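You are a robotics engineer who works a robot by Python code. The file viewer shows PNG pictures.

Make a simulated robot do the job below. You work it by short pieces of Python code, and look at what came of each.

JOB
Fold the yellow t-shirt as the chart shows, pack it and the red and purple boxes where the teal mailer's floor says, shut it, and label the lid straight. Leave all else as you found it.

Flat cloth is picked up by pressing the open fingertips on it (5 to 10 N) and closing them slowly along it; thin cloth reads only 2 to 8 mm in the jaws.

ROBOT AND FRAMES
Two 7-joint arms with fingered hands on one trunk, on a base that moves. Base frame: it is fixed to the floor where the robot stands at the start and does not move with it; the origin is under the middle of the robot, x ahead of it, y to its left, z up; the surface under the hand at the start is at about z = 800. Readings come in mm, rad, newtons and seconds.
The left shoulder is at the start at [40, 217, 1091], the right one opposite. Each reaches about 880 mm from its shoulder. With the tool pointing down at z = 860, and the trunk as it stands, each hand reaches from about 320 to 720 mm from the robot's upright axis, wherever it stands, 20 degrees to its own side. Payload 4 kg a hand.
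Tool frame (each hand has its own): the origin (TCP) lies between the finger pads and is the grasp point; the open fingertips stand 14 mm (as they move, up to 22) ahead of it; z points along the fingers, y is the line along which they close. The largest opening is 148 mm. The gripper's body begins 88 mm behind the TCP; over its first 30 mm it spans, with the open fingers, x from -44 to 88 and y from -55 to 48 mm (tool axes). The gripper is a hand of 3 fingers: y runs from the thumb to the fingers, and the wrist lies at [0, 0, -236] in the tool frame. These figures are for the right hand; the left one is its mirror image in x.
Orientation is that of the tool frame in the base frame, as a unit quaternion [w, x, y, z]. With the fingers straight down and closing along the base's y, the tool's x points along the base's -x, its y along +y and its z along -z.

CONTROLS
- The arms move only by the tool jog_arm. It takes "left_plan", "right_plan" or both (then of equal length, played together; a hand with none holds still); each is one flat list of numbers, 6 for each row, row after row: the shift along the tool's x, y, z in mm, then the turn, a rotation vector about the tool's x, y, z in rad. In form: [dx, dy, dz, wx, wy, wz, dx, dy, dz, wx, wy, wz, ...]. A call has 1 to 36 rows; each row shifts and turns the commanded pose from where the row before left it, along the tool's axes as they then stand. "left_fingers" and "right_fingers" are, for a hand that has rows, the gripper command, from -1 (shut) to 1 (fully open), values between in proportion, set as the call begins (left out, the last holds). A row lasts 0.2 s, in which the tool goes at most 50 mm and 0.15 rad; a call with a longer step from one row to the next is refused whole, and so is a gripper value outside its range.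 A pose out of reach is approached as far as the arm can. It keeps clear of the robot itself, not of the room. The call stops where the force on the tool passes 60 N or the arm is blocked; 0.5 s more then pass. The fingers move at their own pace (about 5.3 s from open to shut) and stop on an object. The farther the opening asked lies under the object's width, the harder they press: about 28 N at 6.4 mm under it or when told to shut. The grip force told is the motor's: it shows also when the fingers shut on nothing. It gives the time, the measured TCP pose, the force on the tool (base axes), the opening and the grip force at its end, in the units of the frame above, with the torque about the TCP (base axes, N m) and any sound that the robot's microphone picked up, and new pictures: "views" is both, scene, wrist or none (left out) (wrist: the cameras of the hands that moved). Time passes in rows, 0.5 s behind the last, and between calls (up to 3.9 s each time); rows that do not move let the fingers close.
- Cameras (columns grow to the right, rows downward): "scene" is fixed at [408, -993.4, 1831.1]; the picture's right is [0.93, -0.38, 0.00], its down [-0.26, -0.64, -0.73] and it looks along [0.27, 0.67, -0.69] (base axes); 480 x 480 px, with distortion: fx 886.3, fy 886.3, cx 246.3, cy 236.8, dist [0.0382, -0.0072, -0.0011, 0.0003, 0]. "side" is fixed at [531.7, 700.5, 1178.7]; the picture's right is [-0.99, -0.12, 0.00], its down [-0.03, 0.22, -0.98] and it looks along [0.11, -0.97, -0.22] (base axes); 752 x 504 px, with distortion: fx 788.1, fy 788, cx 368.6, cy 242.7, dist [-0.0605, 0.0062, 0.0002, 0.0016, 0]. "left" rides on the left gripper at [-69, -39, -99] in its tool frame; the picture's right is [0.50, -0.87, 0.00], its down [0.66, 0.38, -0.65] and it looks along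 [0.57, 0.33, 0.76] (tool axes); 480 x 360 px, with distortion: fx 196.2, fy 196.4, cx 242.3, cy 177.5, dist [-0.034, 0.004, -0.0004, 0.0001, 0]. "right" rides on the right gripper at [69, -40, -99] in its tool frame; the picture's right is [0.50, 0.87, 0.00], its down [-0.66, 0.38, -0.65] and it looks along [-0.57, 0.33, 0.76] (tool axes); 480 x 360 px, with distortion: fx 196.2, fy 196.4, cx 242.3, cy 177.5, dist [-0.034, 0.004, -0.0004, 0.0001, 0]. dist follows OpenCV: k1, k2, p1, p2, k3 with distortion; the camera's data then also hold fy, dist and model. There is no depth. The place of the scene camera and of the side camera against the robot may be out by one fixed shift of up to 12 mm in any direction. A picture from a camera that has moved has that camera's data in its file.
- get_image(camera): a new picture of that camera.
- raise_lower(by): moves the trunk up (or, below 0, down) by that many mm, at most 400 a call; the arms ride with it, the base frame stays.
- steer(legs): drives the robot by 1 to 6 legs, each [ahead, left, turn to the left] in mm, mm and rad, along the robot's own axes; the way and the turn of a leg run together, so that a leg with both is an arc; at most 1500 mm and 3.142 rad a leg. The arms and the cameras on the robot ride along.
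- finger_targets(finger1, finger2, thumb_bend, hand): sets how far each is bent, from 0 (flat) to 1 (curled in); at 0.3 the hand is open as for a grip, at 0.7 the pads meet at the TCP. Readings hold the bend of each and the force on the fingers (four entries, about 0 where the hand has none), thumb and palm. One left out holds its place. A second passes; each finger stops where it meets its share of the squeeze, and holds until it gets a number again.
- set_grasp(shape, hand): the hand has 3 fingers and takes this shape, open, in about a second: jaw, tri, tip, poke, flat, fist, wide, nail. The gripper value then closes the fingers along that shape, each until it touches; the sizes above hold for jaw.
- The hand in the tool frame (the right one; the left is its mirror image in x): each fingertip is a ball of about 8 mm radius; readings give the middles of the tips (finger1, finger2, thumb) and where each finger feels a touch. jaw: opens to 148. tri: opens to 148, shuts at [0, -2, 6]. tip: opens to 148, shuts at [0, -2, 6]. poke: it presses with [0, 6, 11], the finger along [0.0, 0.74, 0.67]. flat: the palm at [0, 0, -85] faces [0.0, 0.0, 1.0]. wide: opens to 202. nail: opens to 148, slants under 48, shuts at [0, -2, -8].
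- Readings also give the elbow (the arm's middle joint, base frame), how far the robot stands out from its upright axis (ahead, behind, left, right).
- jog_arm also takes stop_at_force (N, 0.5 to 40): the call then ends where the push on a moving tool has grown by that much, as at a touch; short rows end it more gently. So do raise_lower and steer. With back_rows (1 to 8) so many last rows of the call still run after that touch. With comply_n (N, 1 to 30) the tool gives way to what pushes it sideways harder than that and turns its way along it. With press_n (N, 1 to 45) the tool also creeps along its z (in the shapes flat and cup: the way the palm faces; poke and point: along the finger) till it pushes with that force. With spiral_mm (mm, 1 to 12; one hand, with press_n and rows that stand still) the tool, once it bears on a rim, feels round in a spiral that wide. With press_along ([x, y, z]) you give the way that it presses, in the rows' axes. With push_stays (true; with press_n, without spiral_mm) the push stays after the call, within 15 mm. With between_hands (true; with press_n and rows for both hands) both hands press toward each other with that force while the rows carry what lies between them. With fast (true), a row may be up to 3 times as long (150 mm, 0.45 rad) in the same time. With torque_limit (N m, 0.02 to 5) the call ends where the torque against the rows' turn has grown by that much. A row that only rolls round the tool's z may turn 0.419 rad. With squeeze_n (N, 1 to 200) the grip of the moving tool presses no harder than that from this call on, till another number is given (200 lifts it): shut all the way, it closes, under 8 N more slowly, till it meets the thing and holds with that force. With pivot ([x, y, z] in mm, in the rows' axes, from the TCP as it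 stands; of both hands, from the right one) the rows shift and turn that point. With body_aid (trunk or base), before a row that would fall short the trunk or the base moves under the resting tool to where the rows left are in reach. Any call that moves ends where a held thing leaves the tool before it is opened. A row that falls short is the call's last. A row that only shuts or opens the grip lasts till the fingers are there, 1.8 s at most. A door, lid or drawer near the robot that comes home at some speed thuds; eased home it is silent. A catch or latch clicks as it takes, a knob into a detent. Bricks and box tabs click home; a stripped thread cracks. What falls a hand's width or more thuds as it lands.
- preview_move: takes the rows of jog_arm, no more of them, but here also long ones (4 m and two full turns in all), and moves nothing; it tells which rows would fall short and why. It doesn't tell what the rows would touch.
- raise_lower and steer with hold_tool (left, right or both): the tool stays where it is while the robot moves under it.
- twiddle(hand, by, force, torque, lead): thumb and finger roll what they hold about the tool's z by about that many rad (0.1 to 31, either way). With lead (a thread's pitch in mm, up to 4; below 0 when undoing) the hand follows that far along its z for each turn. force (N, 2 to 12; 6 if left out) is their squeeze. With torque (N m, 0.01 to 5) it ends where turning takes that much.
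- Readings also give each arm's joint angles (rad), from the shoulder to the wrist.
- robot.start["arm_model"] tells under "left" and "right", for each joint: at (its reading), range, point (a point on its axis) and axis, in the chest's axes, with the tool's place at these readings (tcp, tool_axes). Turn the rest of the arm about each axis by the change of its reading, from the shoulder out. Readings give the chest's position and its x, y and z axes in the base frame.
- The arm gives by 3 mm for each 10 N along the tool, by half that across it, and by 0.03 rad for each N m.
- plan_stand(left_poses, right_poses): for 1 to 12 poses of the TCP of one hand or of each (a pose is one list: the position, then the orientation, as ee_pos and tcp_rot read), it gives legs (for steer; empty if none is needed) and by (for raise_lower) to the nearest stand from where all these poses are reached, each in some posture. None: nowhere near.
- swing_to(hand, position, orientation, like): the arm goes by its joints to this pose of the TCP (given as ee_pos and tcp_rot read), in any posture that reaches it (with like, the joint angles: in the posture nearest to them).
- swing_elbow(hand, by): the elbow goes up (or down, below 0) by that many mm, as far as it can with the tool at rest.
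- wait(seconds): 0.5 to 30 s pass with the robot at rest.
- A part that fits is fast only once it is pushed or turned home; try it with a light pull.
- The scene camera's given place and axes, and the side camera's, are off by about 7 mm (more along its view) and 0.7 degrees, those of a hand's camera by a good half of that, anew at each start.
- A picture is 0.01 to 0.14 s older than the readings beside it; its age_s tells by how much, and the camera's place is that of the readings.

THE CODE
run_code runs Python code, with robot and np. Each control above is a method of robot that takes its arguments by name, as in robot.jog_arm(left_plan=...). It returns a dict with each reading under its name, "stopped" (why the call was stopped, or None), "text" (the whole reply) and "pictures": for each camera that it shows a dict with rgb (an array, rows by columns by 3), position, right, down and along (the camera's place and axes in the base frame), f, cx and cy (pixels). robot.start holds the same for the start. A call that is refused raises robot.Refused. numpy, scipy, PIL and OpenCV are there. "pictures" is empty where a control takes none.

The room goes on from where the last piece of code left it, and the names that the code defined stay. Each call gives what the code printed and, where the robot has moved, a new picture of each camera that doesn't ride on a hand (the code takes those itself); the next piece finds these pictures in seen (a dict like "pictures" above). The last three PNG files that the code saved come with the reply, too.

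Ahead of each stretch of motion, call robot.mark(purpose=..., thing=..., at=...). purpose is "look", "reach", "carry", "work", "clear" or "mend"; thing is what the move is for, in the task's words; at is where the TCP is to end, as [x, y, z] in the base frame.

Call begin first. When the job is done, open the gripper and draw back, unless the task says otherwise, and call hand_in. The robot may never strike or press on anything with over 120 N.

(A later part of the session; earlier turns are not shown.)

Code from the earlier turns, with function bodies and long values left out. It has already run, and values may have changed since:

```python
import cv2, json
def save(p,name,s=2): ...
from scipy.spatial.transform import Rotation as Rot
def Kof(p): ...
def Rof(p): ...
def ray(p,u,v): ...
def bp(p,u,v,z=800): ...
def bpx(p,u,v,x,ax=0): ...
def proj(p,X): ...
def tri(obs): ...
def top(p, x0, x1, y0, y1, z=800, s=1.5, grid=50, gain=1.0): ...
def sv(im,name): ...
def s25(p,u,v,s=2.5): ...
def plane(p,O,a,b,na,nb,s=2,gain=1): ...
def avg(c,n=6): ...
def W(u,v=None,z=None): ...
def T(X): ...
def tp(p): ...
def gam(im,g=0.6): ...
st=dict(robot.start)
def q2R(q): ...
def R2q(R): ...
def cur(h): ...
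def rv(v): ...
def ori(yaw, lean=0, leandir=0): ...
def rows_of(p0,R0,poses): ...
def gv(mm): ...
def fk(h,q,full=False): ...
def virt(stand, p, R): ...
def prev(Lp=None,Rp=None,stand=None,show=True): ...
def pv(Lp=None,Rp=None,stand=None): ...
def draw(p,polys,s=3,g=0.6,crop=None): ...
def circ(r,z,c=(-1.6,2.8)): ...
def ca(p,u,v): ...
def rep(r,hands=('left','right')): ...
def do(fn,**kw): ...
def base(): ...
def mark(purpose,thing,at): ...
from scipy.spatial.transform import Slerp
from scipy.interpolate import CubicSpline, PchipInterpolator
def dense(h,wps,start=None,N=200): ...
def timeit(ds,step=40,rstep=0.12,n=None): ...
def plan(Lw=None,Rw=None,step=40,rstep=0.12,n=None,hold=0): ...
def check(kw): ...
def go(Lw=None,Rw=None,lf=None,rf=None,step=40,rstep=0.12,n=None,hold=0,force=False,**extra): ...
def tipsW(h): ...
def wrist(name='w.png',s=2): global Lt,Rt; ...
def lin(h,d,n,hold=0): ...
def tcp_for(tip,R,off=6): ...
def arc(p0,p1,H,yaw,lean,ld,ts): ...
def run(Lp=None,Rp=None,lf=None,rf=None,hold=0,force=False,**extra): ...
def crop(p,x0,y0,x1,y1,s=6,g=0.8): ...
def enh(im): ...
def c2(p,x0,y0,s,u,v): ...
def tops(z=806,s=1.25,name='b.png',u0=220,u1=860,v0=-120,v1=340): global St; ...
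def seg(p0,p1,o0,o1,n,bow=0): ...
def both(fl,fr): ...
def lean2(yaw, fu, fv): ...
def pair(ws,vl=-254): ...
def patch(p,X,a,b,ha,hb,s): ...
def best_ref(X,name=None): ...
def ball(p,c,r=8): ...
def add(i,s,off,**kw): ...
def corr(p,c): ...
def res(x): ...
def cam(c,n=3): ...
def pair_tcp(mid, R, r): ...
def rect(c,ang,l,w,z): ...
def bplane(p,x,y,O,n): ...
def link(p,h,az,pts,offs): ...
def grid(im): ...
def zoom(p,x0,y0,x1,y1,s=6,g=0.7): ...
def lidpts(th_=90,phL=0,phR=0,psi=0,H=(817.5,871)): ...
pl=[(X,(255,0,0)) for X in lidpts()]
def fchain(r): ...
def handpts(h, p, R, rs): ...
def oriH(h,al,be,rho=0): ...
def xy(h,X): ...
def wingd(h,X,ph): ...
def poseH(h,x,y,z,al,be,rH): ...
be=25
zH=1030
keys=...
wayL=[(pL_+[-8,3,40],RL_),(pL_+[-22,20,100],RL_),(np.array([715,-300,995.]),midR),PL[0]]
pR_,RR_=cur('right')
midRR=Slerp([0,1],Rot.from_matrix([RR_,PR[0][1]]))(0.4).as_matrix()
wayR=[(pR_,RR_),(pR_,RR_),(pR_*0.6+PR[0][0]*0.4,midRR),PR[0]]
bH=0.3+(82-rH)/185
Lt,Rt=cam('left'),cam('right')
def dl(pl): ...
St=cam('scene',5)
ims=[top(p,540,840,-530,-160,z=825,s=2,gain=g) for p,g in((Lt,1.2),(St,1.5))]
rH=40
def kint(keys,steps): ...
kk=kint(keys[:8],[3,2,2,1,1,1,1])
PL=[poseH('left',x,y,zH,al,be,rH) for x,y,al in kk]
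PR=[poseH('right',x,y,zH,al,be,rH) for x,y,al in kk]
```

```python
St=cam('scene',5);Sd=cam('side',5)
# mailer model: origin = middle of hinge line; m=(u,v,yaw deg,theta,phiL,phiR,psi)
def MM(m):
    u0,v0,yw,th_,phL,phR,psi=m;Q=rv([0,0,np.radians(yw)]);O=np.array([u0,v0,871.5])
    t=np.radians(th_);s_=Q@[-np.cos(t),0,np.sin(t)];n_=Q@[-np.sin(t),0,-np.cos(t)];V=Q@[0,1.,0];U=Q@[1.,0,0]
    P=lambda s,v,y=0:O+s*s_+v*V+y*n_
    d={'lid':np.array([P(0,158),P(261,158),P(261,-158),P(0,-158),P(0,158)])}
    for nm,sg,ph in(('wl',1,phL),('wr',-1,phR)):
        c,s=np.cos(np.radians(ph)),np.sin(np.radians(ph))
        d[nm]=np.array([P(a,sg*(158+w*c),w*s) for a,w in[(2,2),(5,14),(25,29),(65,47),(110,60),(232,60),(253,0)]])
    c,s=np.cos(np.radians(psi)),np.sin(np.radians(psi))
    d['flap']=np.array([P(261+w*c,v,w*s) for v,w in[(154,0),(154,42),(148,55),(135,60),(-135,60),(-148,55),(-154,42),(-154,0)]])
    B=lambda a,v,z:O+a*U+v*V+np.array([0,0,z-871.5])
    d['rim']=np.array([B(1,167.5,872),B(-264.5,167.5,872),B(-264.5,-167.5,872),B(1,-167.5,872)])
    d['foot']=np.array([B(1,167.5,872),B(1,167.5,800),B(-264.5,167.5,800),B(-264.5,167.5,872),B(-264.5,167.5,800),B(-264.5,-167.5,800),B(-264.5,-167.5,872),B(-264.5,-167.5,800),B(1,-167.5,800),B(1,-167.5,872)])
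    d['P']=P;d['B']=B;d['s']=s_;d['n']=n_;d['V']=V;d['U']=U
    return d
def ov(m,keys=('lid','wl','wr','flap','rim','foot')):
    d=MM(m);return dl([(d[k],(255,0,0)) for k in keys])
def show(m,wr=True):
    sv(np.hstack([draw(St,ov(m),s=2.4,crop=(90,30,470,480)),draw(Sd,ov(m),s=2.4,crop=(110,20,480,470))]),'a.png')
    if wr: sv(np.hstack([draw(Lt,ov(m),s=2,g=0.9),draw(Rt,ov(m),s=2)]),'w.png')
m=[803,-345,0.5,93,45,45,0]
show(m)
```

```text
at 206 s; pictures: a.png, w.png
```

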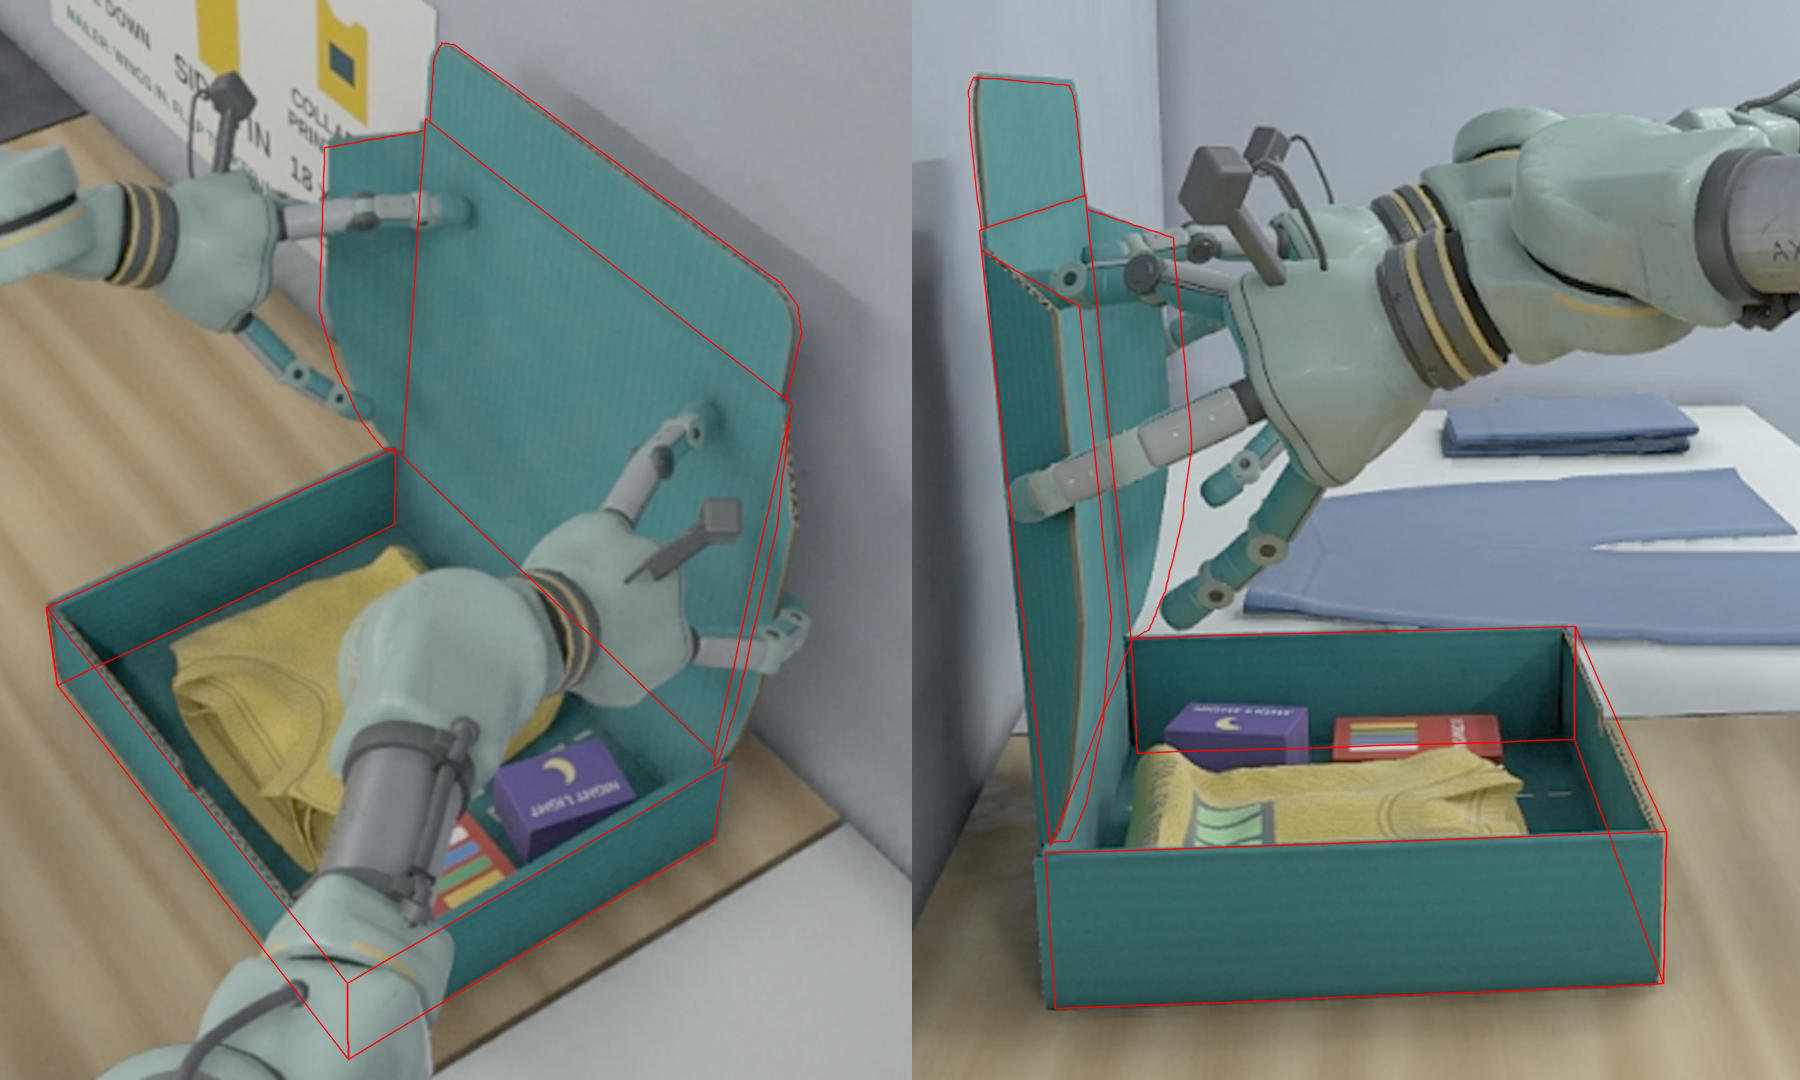

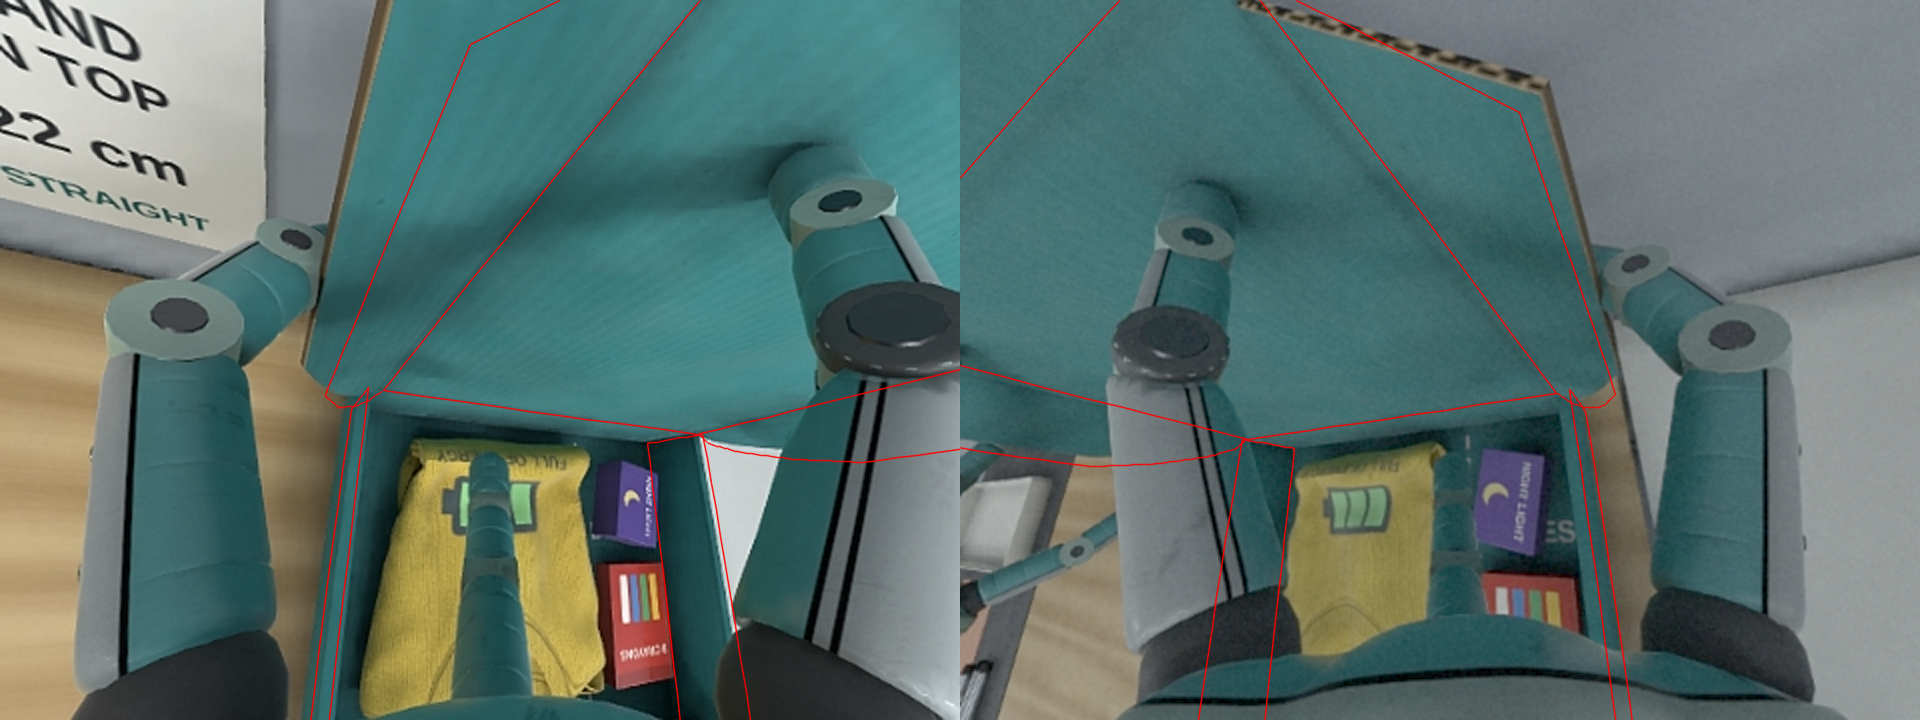

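```python
k2=[(36,27,12),(27,36,9),(16,44,7),(4,49,7),(-8,51,7),(-18,50,7)]
kk=kint(k2,[1,1,1,1,2])
PL=[poseH('left',x,y,zH,al,be,rH) for x,y,al in kk];PR=[poseH('right',x,y,zH,al,be,rH) for x,y,al in kk]
mark('work','mailer wings',PL[-1][0])
run(PL,PR,stop_at_force=12)
print(xy('left',tipsW('left')).round(1),xy('right',tipsW('right')).round(1))
def look():
    global Lt,Rt,St,Sd
    Lt,Rt,St,Sd=cam('left'),cam('right'),cam('scene'),cam('side')
look()
m=[804,-345,0.5,92.5,115,115,0];show(m)
```

```text
t 208.0 stopped stopped in row 2 (right hand): the held thing left the tool; the commanded pose is now the measured one
left p [ 769.8 -196.8 1032.9] z [ 0.9  -0.13 -0.42] y [-0.29  0.55 -0.78] F [-0.9  5.3  0.2] w 98.6 gf 3.0 ff [4.0, 0.1, 0.1, 0.1, 0.9, 0.0] elb [ 359.   36. 1158.]
right p [ 771.7 -491.2 1032.7] z [ 0.9   0.12 -0.42] y [-0.29 -0.55 -0.78] F [ 0.8 -8.1  3.1] w 97.9 gf 2.2 ff [3.8, 0.0, 0.1, 0.0, 0.2, 0.1] elb [ 344. -706. 1145.]
  > left_touch: [[-33.1, 18.8, 3.7], -, [-5.3, -94.1, 10.2]]
  > right_touch: [[33.7, 20.0, 3.7], -, -]
  > left joints allow a turn about the tool's z of: [4.363, -2.967]
  > right joints allow a turn about the tool's z of: [3.142, -4.189]
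  > stopped in row 2 (right hand): the held thing left the tool; the commanded pose is now the measured one
[[ 30.4  35.6]
 [-47.9  79. ]
 [-59.   19.2]] [[ 31.1  35.5]
 [-48.   78.1]
 [-58.4  19. ]]
at 208 s; pictures: scene, side, a.png, w.png
```

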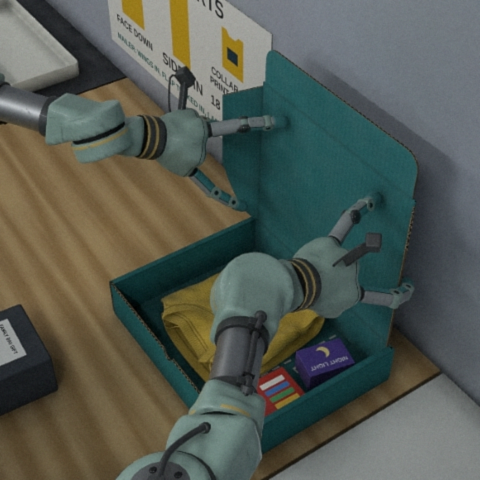

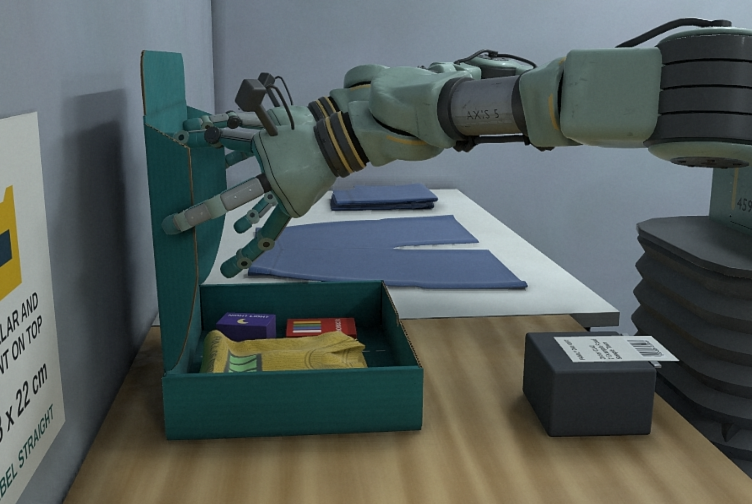

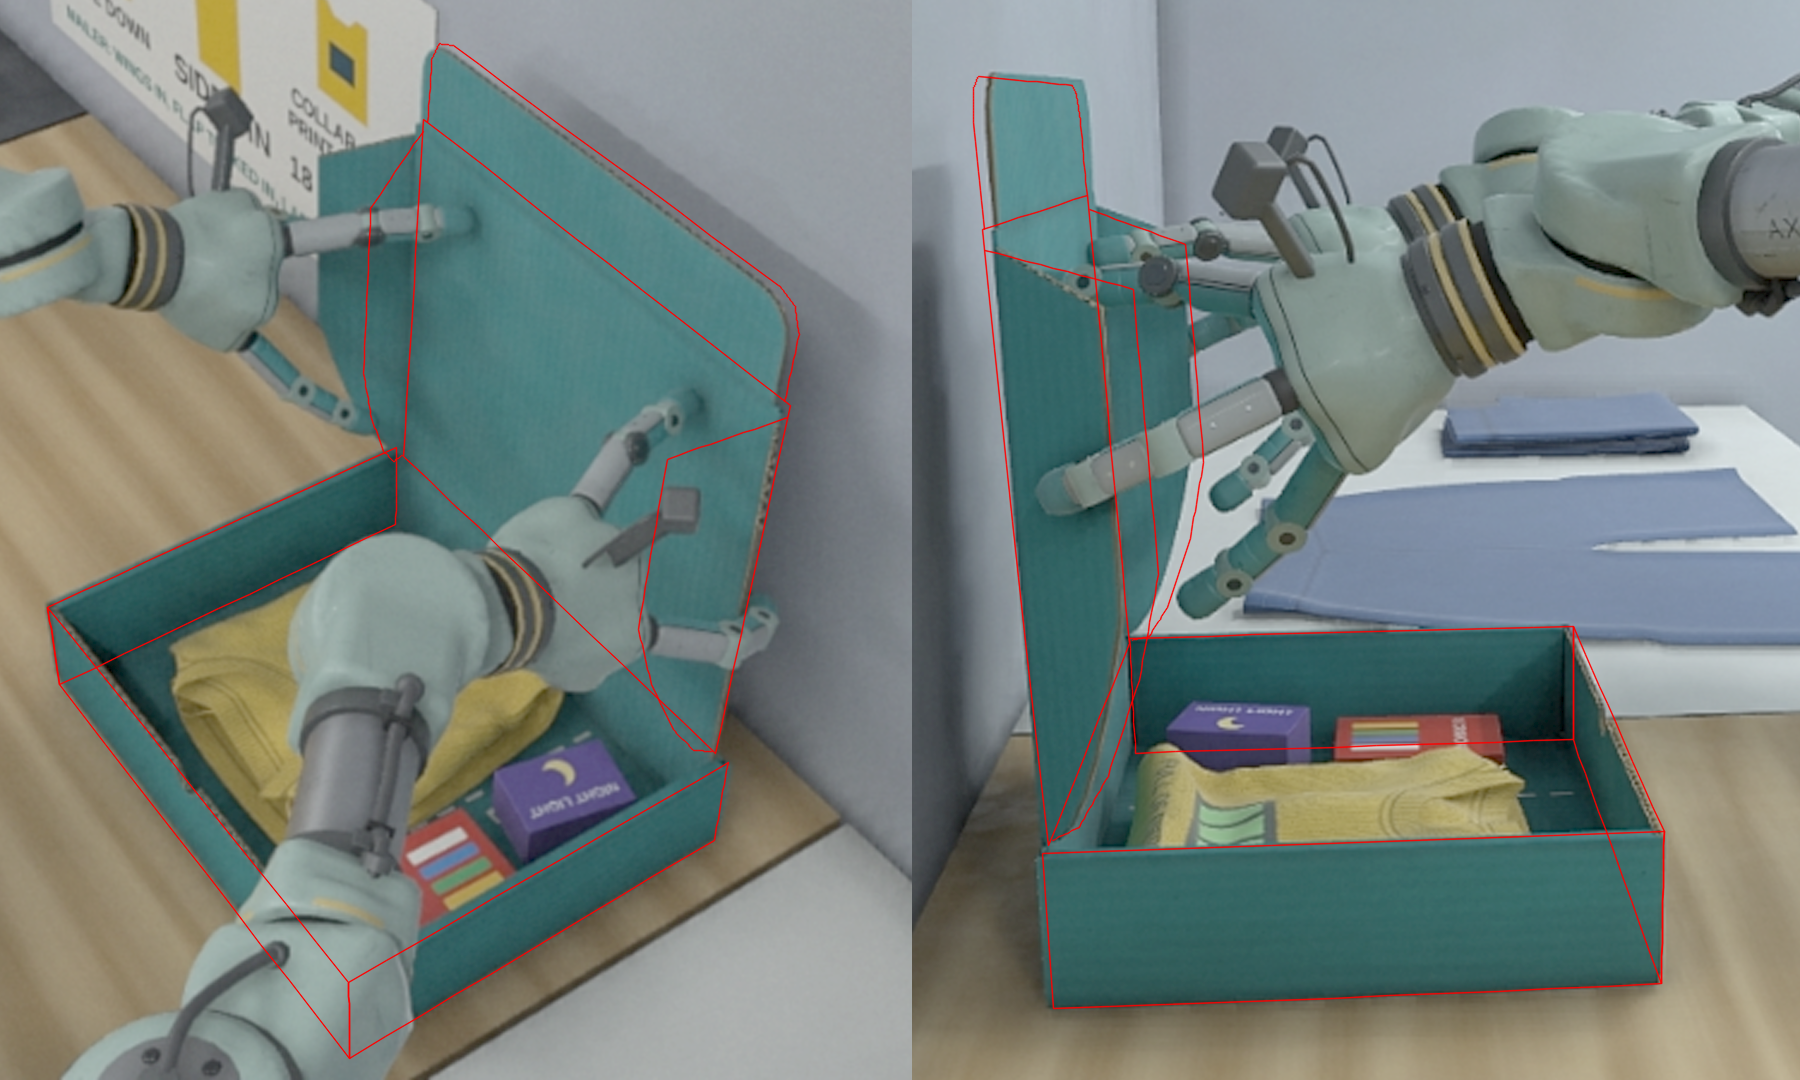

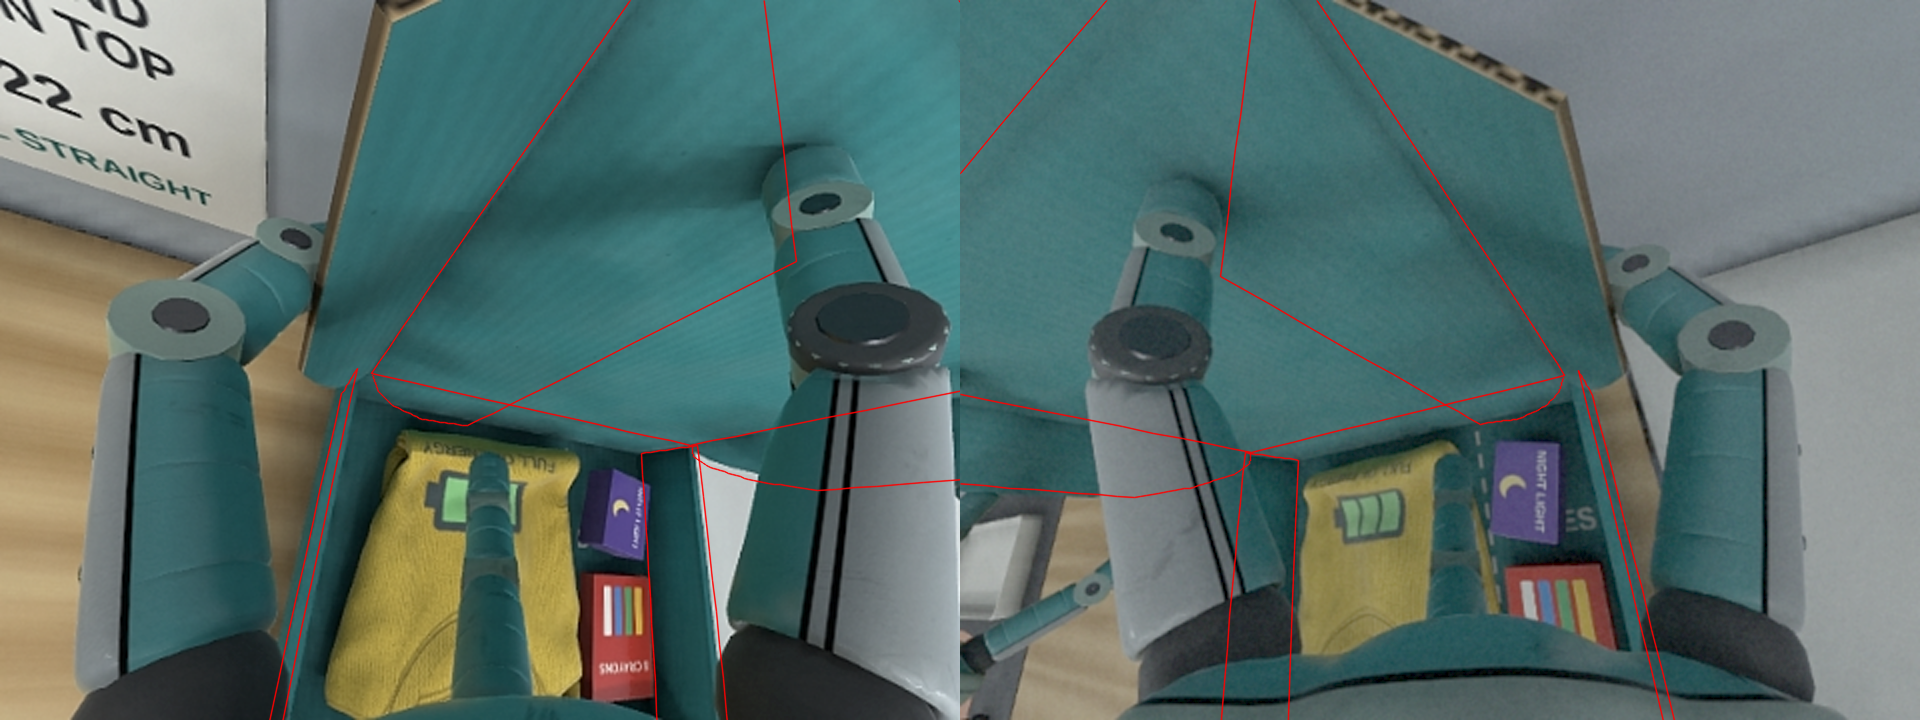

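```python
k2=[(26,36,9),(16,44,7),(5,49,7),(-6,51,7),(-17,50,7)]
kk=kint(k2,[1,1,1,2])
PL=[poseH('left',x,y,zH,al,be,rH) for x,y,al in kk];PR=[poseH('right',x,y,zH,al,be,rH) for x,y,al in kk]
r=run(PL,PR,stop_at_force=12)
if r['stopped'] and 'held thing' in r['stopped']:
    x0=xy('left',tipsW('left'))[0,0]-5
    idx=[i for i,k in enumerate(kk) if k[0]<x0-2]
    if idx: r=run([PL[i] for i in idx],[PR[i] for i in idx],stop_at_force=12)
print(xy('left',tipsW('left')).round(1),xy('right',tipsW('right')).round(1))
look()
m=[803.5,-345,0.5,91,118,118,0];show(m)
```

```text
t 209.8 stopped stopped in row 2 (left hand): the held thing left the tool; the commanded pose is now the measured one
left p [ 762.7 -205.1 1034.6] z [ 0.9  -0.11 -0.42] y [-0.3   0.54 -0.79] F [-0.4  5.7 -0.7] w 98.4 gf 2.6 ff [4.0, 0.0, 0.1, 0.1, 0.0, 0.1] elb [ 360.   31. 1161.]
right p [ 765.4 -482.8 1033.3] z [ 0.9   0.1  -0.42] y [-0.3  -0.54 -0.79] F [-0.  -8.3  3.7] w 97.9 gf 2.2 ff [4.0, 0.0, 0.0, 0.0, 0.0, 0.0] elb [ 346. -702. 1147.]
  > left_touch: [[-33.4, 20.7, 4.3], -, -]
  > right_touch: [[33.6, 20.5, 5.2], -, -]
  > left joints allow a turn about the tool's z of: [4.363, -2.793]
  > right joints allow a turn about the tool's z of: [2.967, -4.363]
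  > stopped in row 2 (left hand): the held thing left the tool; the commanded pose is now the measured one
t 212.0 stopped None
left p [ 758.5 -241.  1032.8] z [ 0.9  -0.11 -0.41] y [-0.3   0.54 -0.79] F [-0.4  7.2 -0.1] w 98.2 gf 1.9 ff [4.6, 0.0, 0.1, 0.0, 0.0, 0.0] elb [ 369.    5. 1161.]
right p [ 760.  -446.9 1032.8] z [ 0.9   0.11 -0.42] y [-0.3  -0.54 -0.78] F [ 0.7 -8.9  3. ] w 97.8 gf 2.1 ff [4.6, 0.0, 0.0, 0.1, 0.0, 0.0] elb [ 356. -681. 1149.]
  > left_touch: [[-36.6, 18.6, 10.5], -, -]
  > right_touch: [[37.4, 18.1, 10.4], -, -]
  > left joints allow a turn about the tool's z of: [4.363, -2.618]
  > right joints allow a turn about the tool's z of: [2.793, -4.363]
[[  -9.8   47.5]
 [ -92.6   88.8]
 [-101.1   28.7]] [[ -10.2   47.7]
 [ -92.7   89. ]
 [-101.6   29.3]]
at 212 s; pictures: scene, side, a.png, w.png
```

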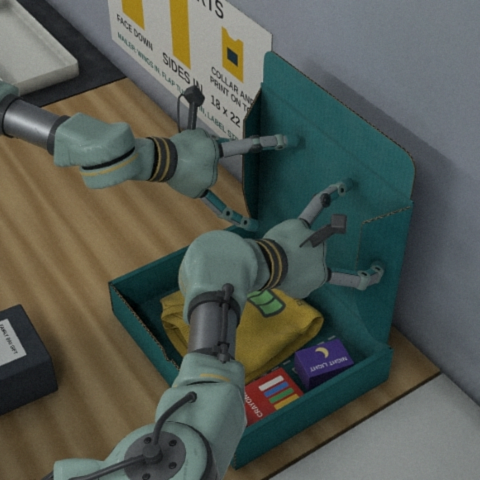

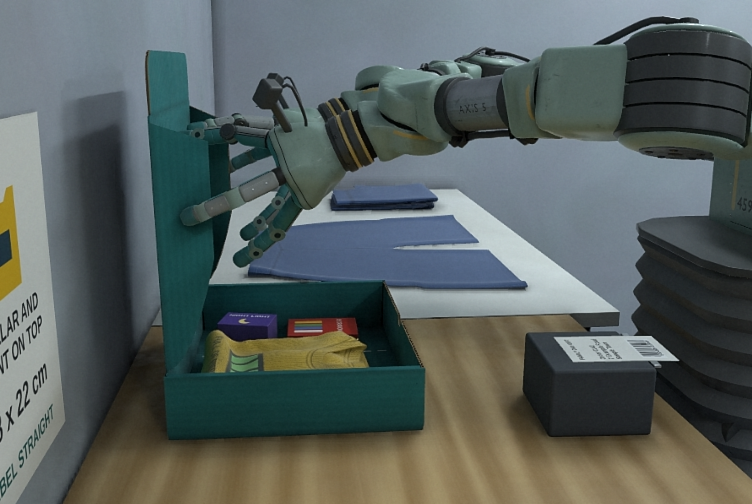

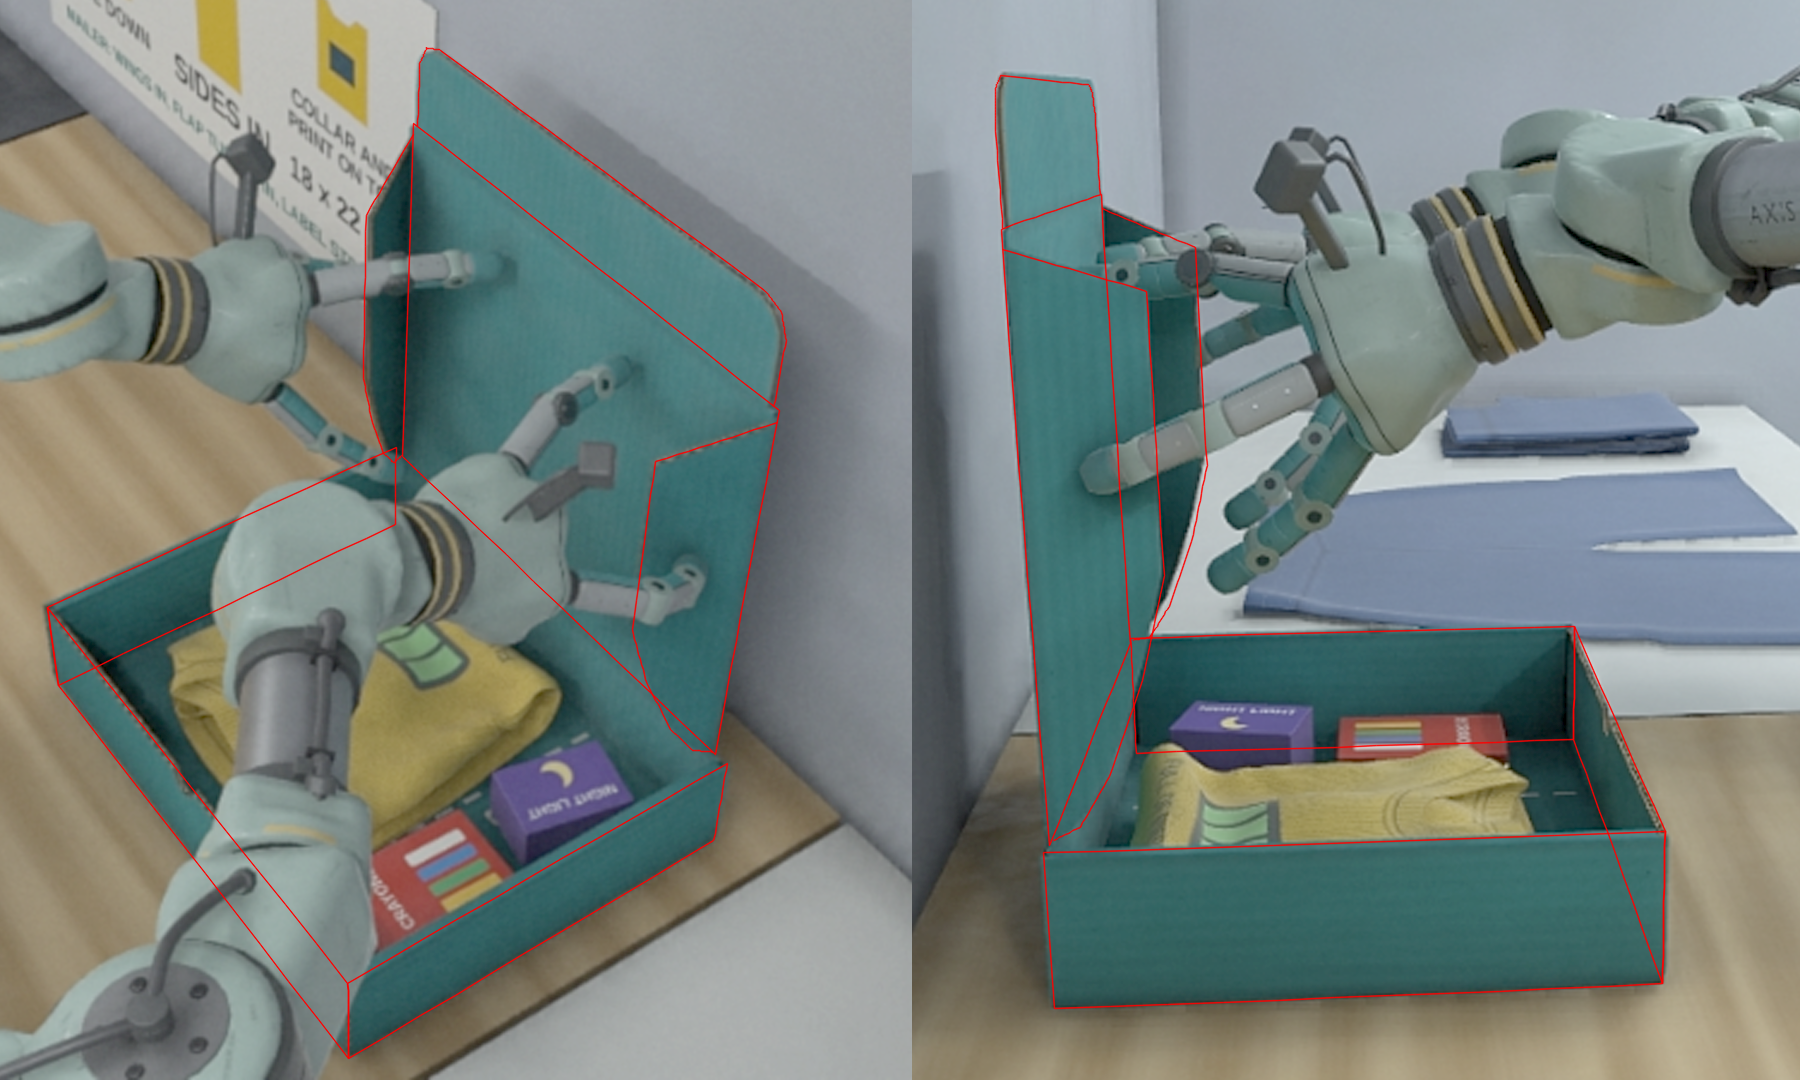

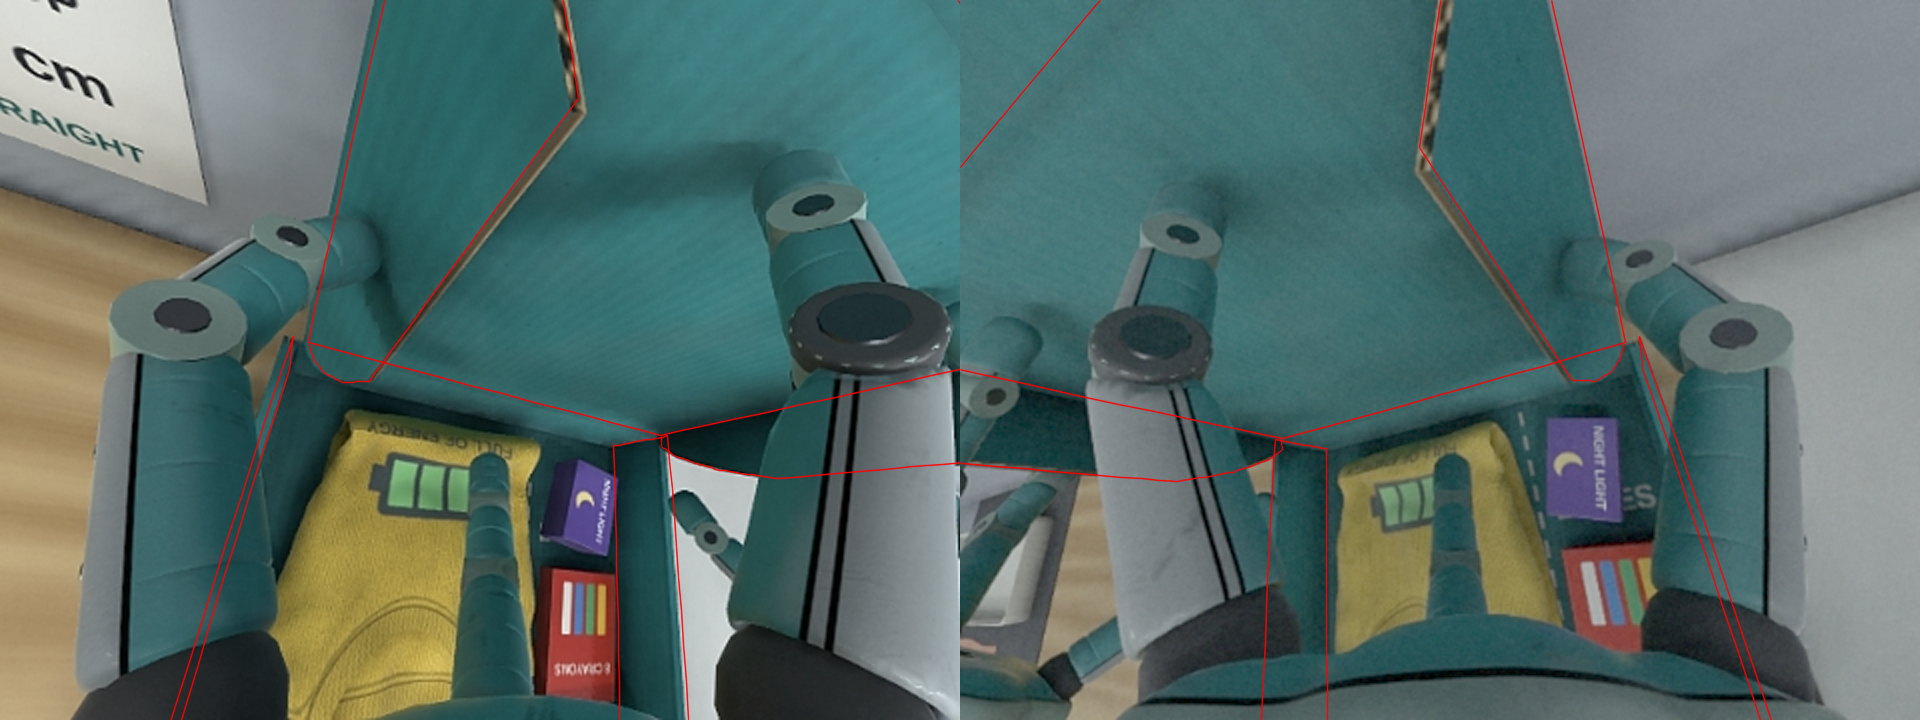

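```python
k2=[(-17,50,7),(-3,53,7),(12,58,7),(22,75,7),(26,105,7)]
kk=kint(k2,[1,1,1,1])
PL=[poseH('left',x,y,zH,al,be,rH) for x,y,al in kk];PR=[poseH('right',x,y,zH,al,be,rH) for x,y,al in kk]
mark('clear','mailer wings',PL[-1][0])
r=run(PL,PR)
print(xy('left',tipsW('left')).round(1),xy('right',tipsW('right')).round(1),st['left_joint angles'],st['right_joint angles'])
look()
m=[802.5,-345,0.5,91,90,90,0];show(m)
```

```text
t 213.9 stopped None
left p [ 701.7 -201.  1032.3] z [ 0.89 -0.12 -0.43] y [-0.31  0.54 -0.78] F [-0.4  2.9  0.1] w 89.0 gf 0.3 ff [1.5, 0.1, 0.1, 0.0, 0.0, 0.0] elb [ 343.   65. 1173.]
right p [ 704.8 -487.  1032.8] z [ 0.9   0.12 -0.42] y [-0.3  -0.54 -0.78] F [ 1.1 -4.2  4.8] w 86.1 gf 0.5 ff [1.4, 0.0, 0.1, 0.0, 0.0, 0.0] elb [ 322. -739. 1153.]
  > left_touch: [[-26.0, 11.2, 7.3], -, -]
  > right_touch: [[27.4, 8.0, 5.5], -, -]
  > left joints allow a turn about the tool's z of: [4.363, -2.443]
  > right joints allow a turn about the tool's z of: [2.793, -4.363]
[[ 16.9 104.5]
 [-52.7 147.4]
 [-61.6  85.2]] [[ 17.8 103. ]
 [-52.3 144.7]
 [-61.3  85.4]] [1.848, 0.541, -1.836, 1.726, -2.812, 1.169, 0.623] [1.799, 0.682, -1.768, 1.749, -2.801, 1.108, 0.522]
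at 214 s; pictures: scene, side, a.png, w.png
```

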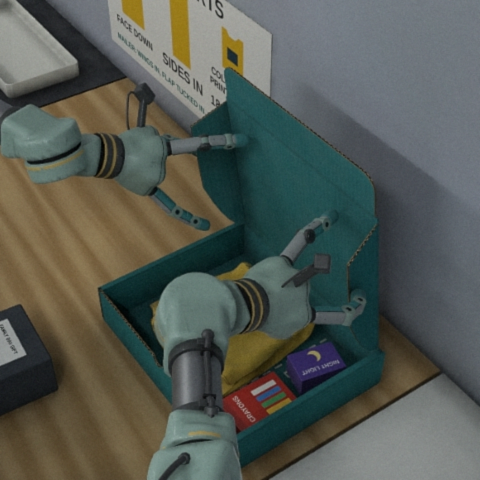

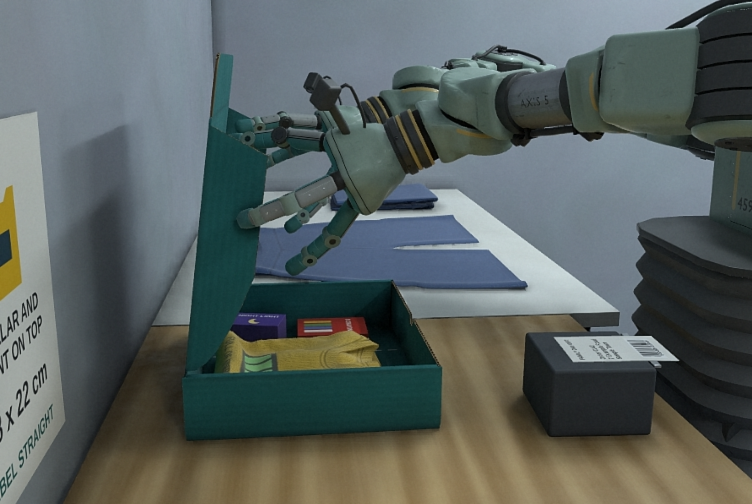

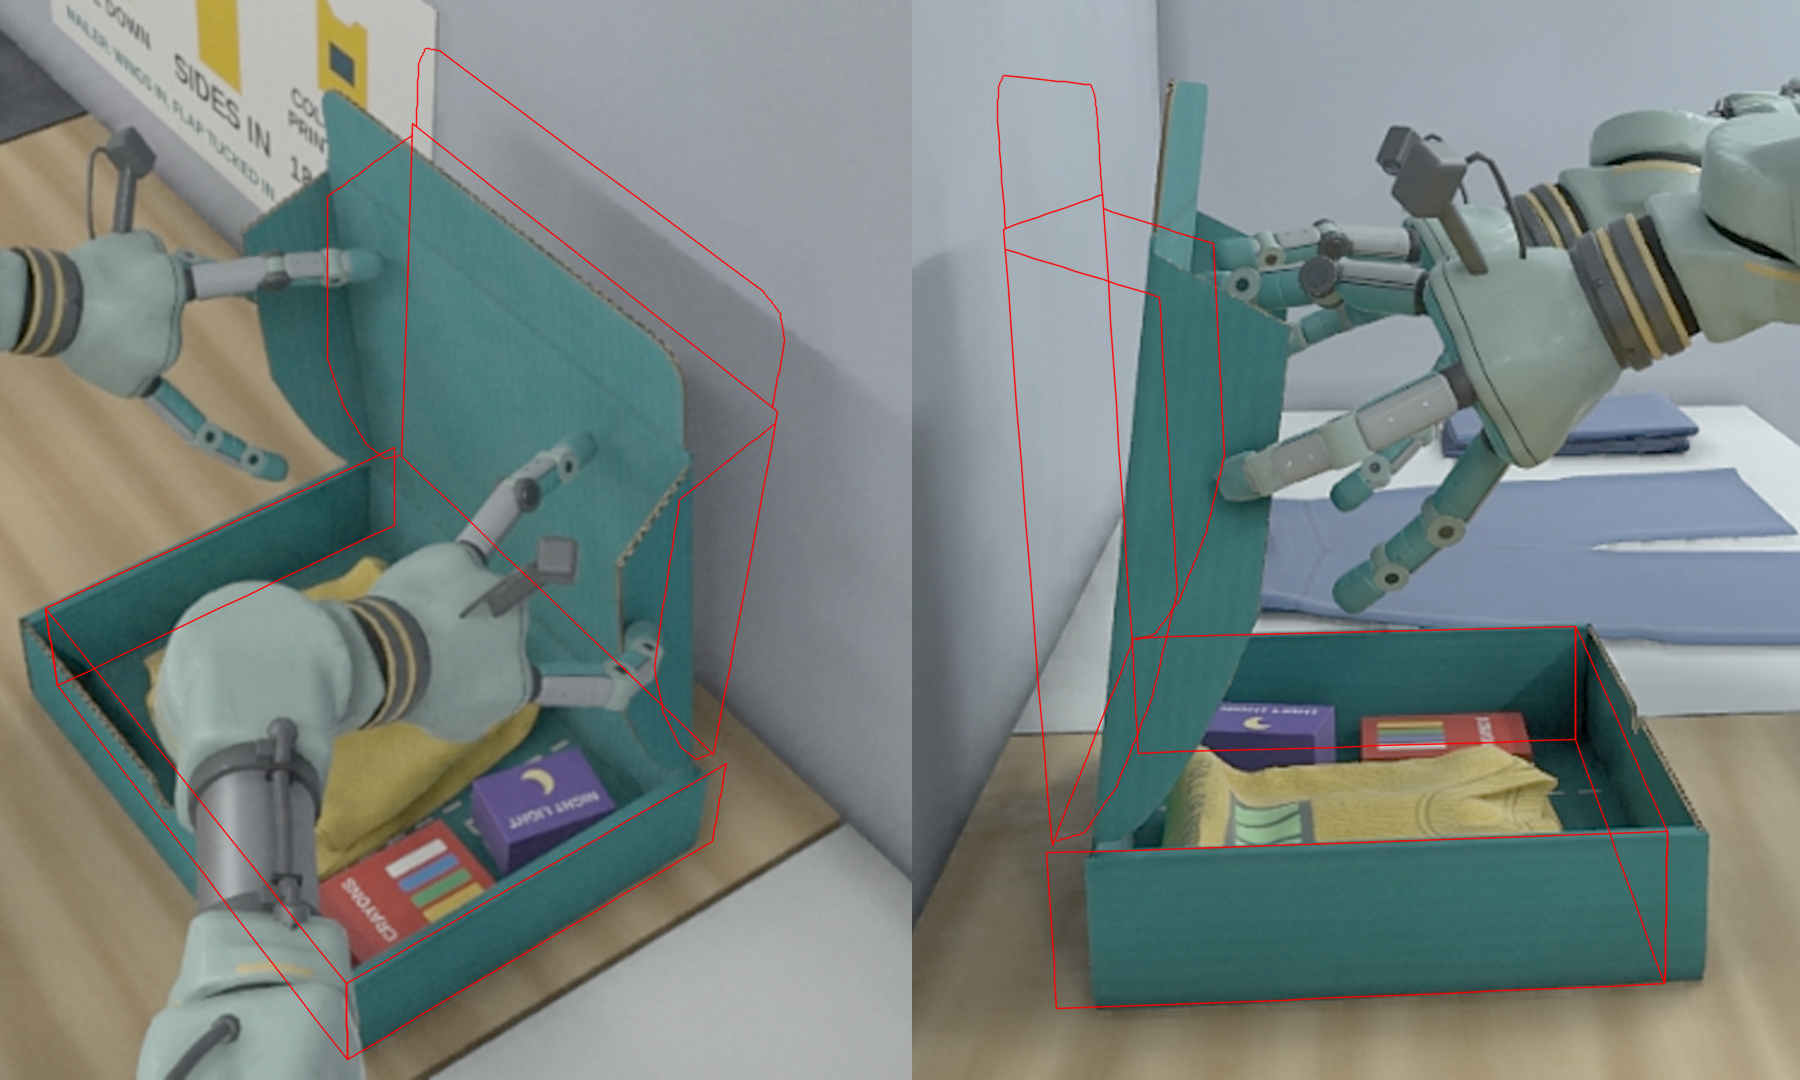

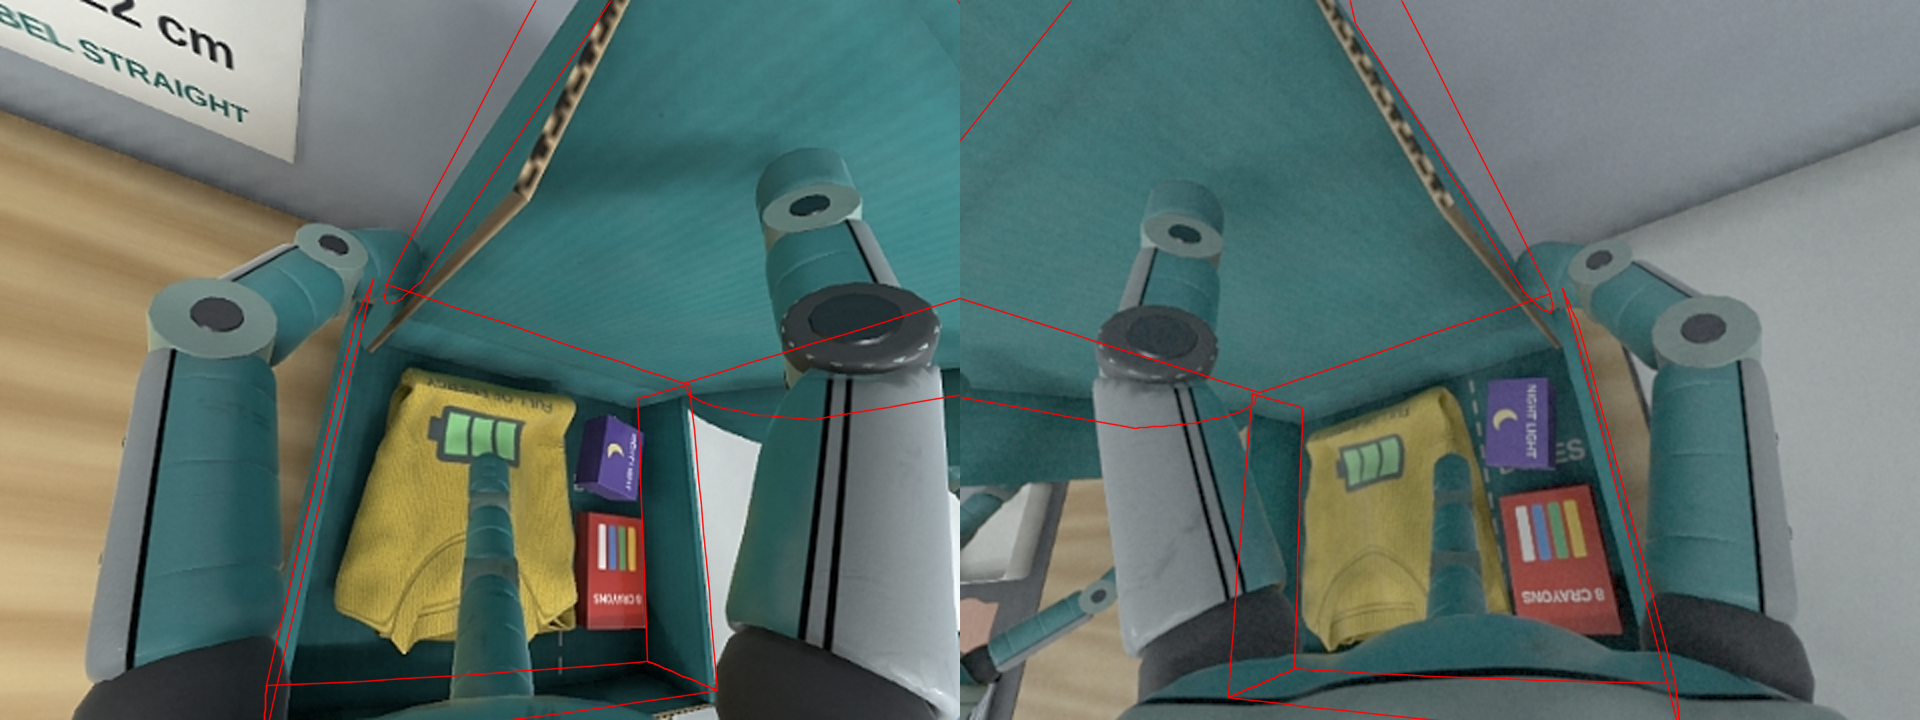

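```python
m=[784.5,-345,0.3,80,82,82,0];show(m)
def ball_clear(d,X,m):
    # clearances of balls X[n,4] to panels
    out={}
    def panel(poly):
        poly=np.array(poly);o=poly[0];a=poly[1]-o;a/=np.linalg.norm(a)
        k=np.argmax([np.linalg.norm(np.cross(a,q-o)) for q in poly]);n=np.cross(a,poly[k]-o);n/=np.linalg.norm(n);b=np.cross(n,a)
        c=np.c_[(poly-o)@a,(poly-o)@b].astype(np.float32);r=[]
        for x in X:
            q=x[:3]-o;dd=max(0,-cv2.pointPolygonTest(c.reshape(-1,1,2),(float(q@a),float(q@b)),True));r.append(np.hypot(dd,q@n)-x[3]-1.5)
        return np.array(r)
    B=d['B']
    for k,poly in(('lid',d['lid'][:4]),('wl',d['wl']),('wr',d['wr']),('flap',d['flap']),('sl',[B(0,166,800),B(-263,166,800),B(-263,166,871),B(0,166,871)]),('sr',[B(0,-166,800),B(-263,-166,800),B(-263,-166,871),B(0,-166,871)]),('front',[B(-263,166,800),B(-263,-166,800),B(-263,-166,871),B(-263,166,871)]),('back',[B(0,166,800),B(0,-166,800),B(0,-166,871),B(0,166,871)])):
        out[k]=panel(poly)
    return out
def clr(h,p,R,rs,m,lim=15):
    d=MM(m);hp=handpts(h,p,R,rs);s=''
    for nm,X in zip(('f1','f2','th','body'),hp):
        for k,v in ball_clear(d,X,m).items():
            if v.min()<lim: s+=f' {nm}-{k}:{v.min():.0f}@{v.argmin()}'
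    return s
print(clr('left',*cur('left'),(32,82,82),m)); print(clr('right',*cur('right'),(32,82,82),m))
print(st['left_fingertips'],st['left_bend'])
```

```text
f1-wl:0@0 th-lid:1@0
 f1-wr:-2@0 th-lid:0@0
[[-30.4, 13.6, 6.7], [71.5, 41.6, 5.7], [0.0, -84.9, 5.5]] [0.56, 0.3, 0.3]
at 214 s; pictures: a.png, w.png
```

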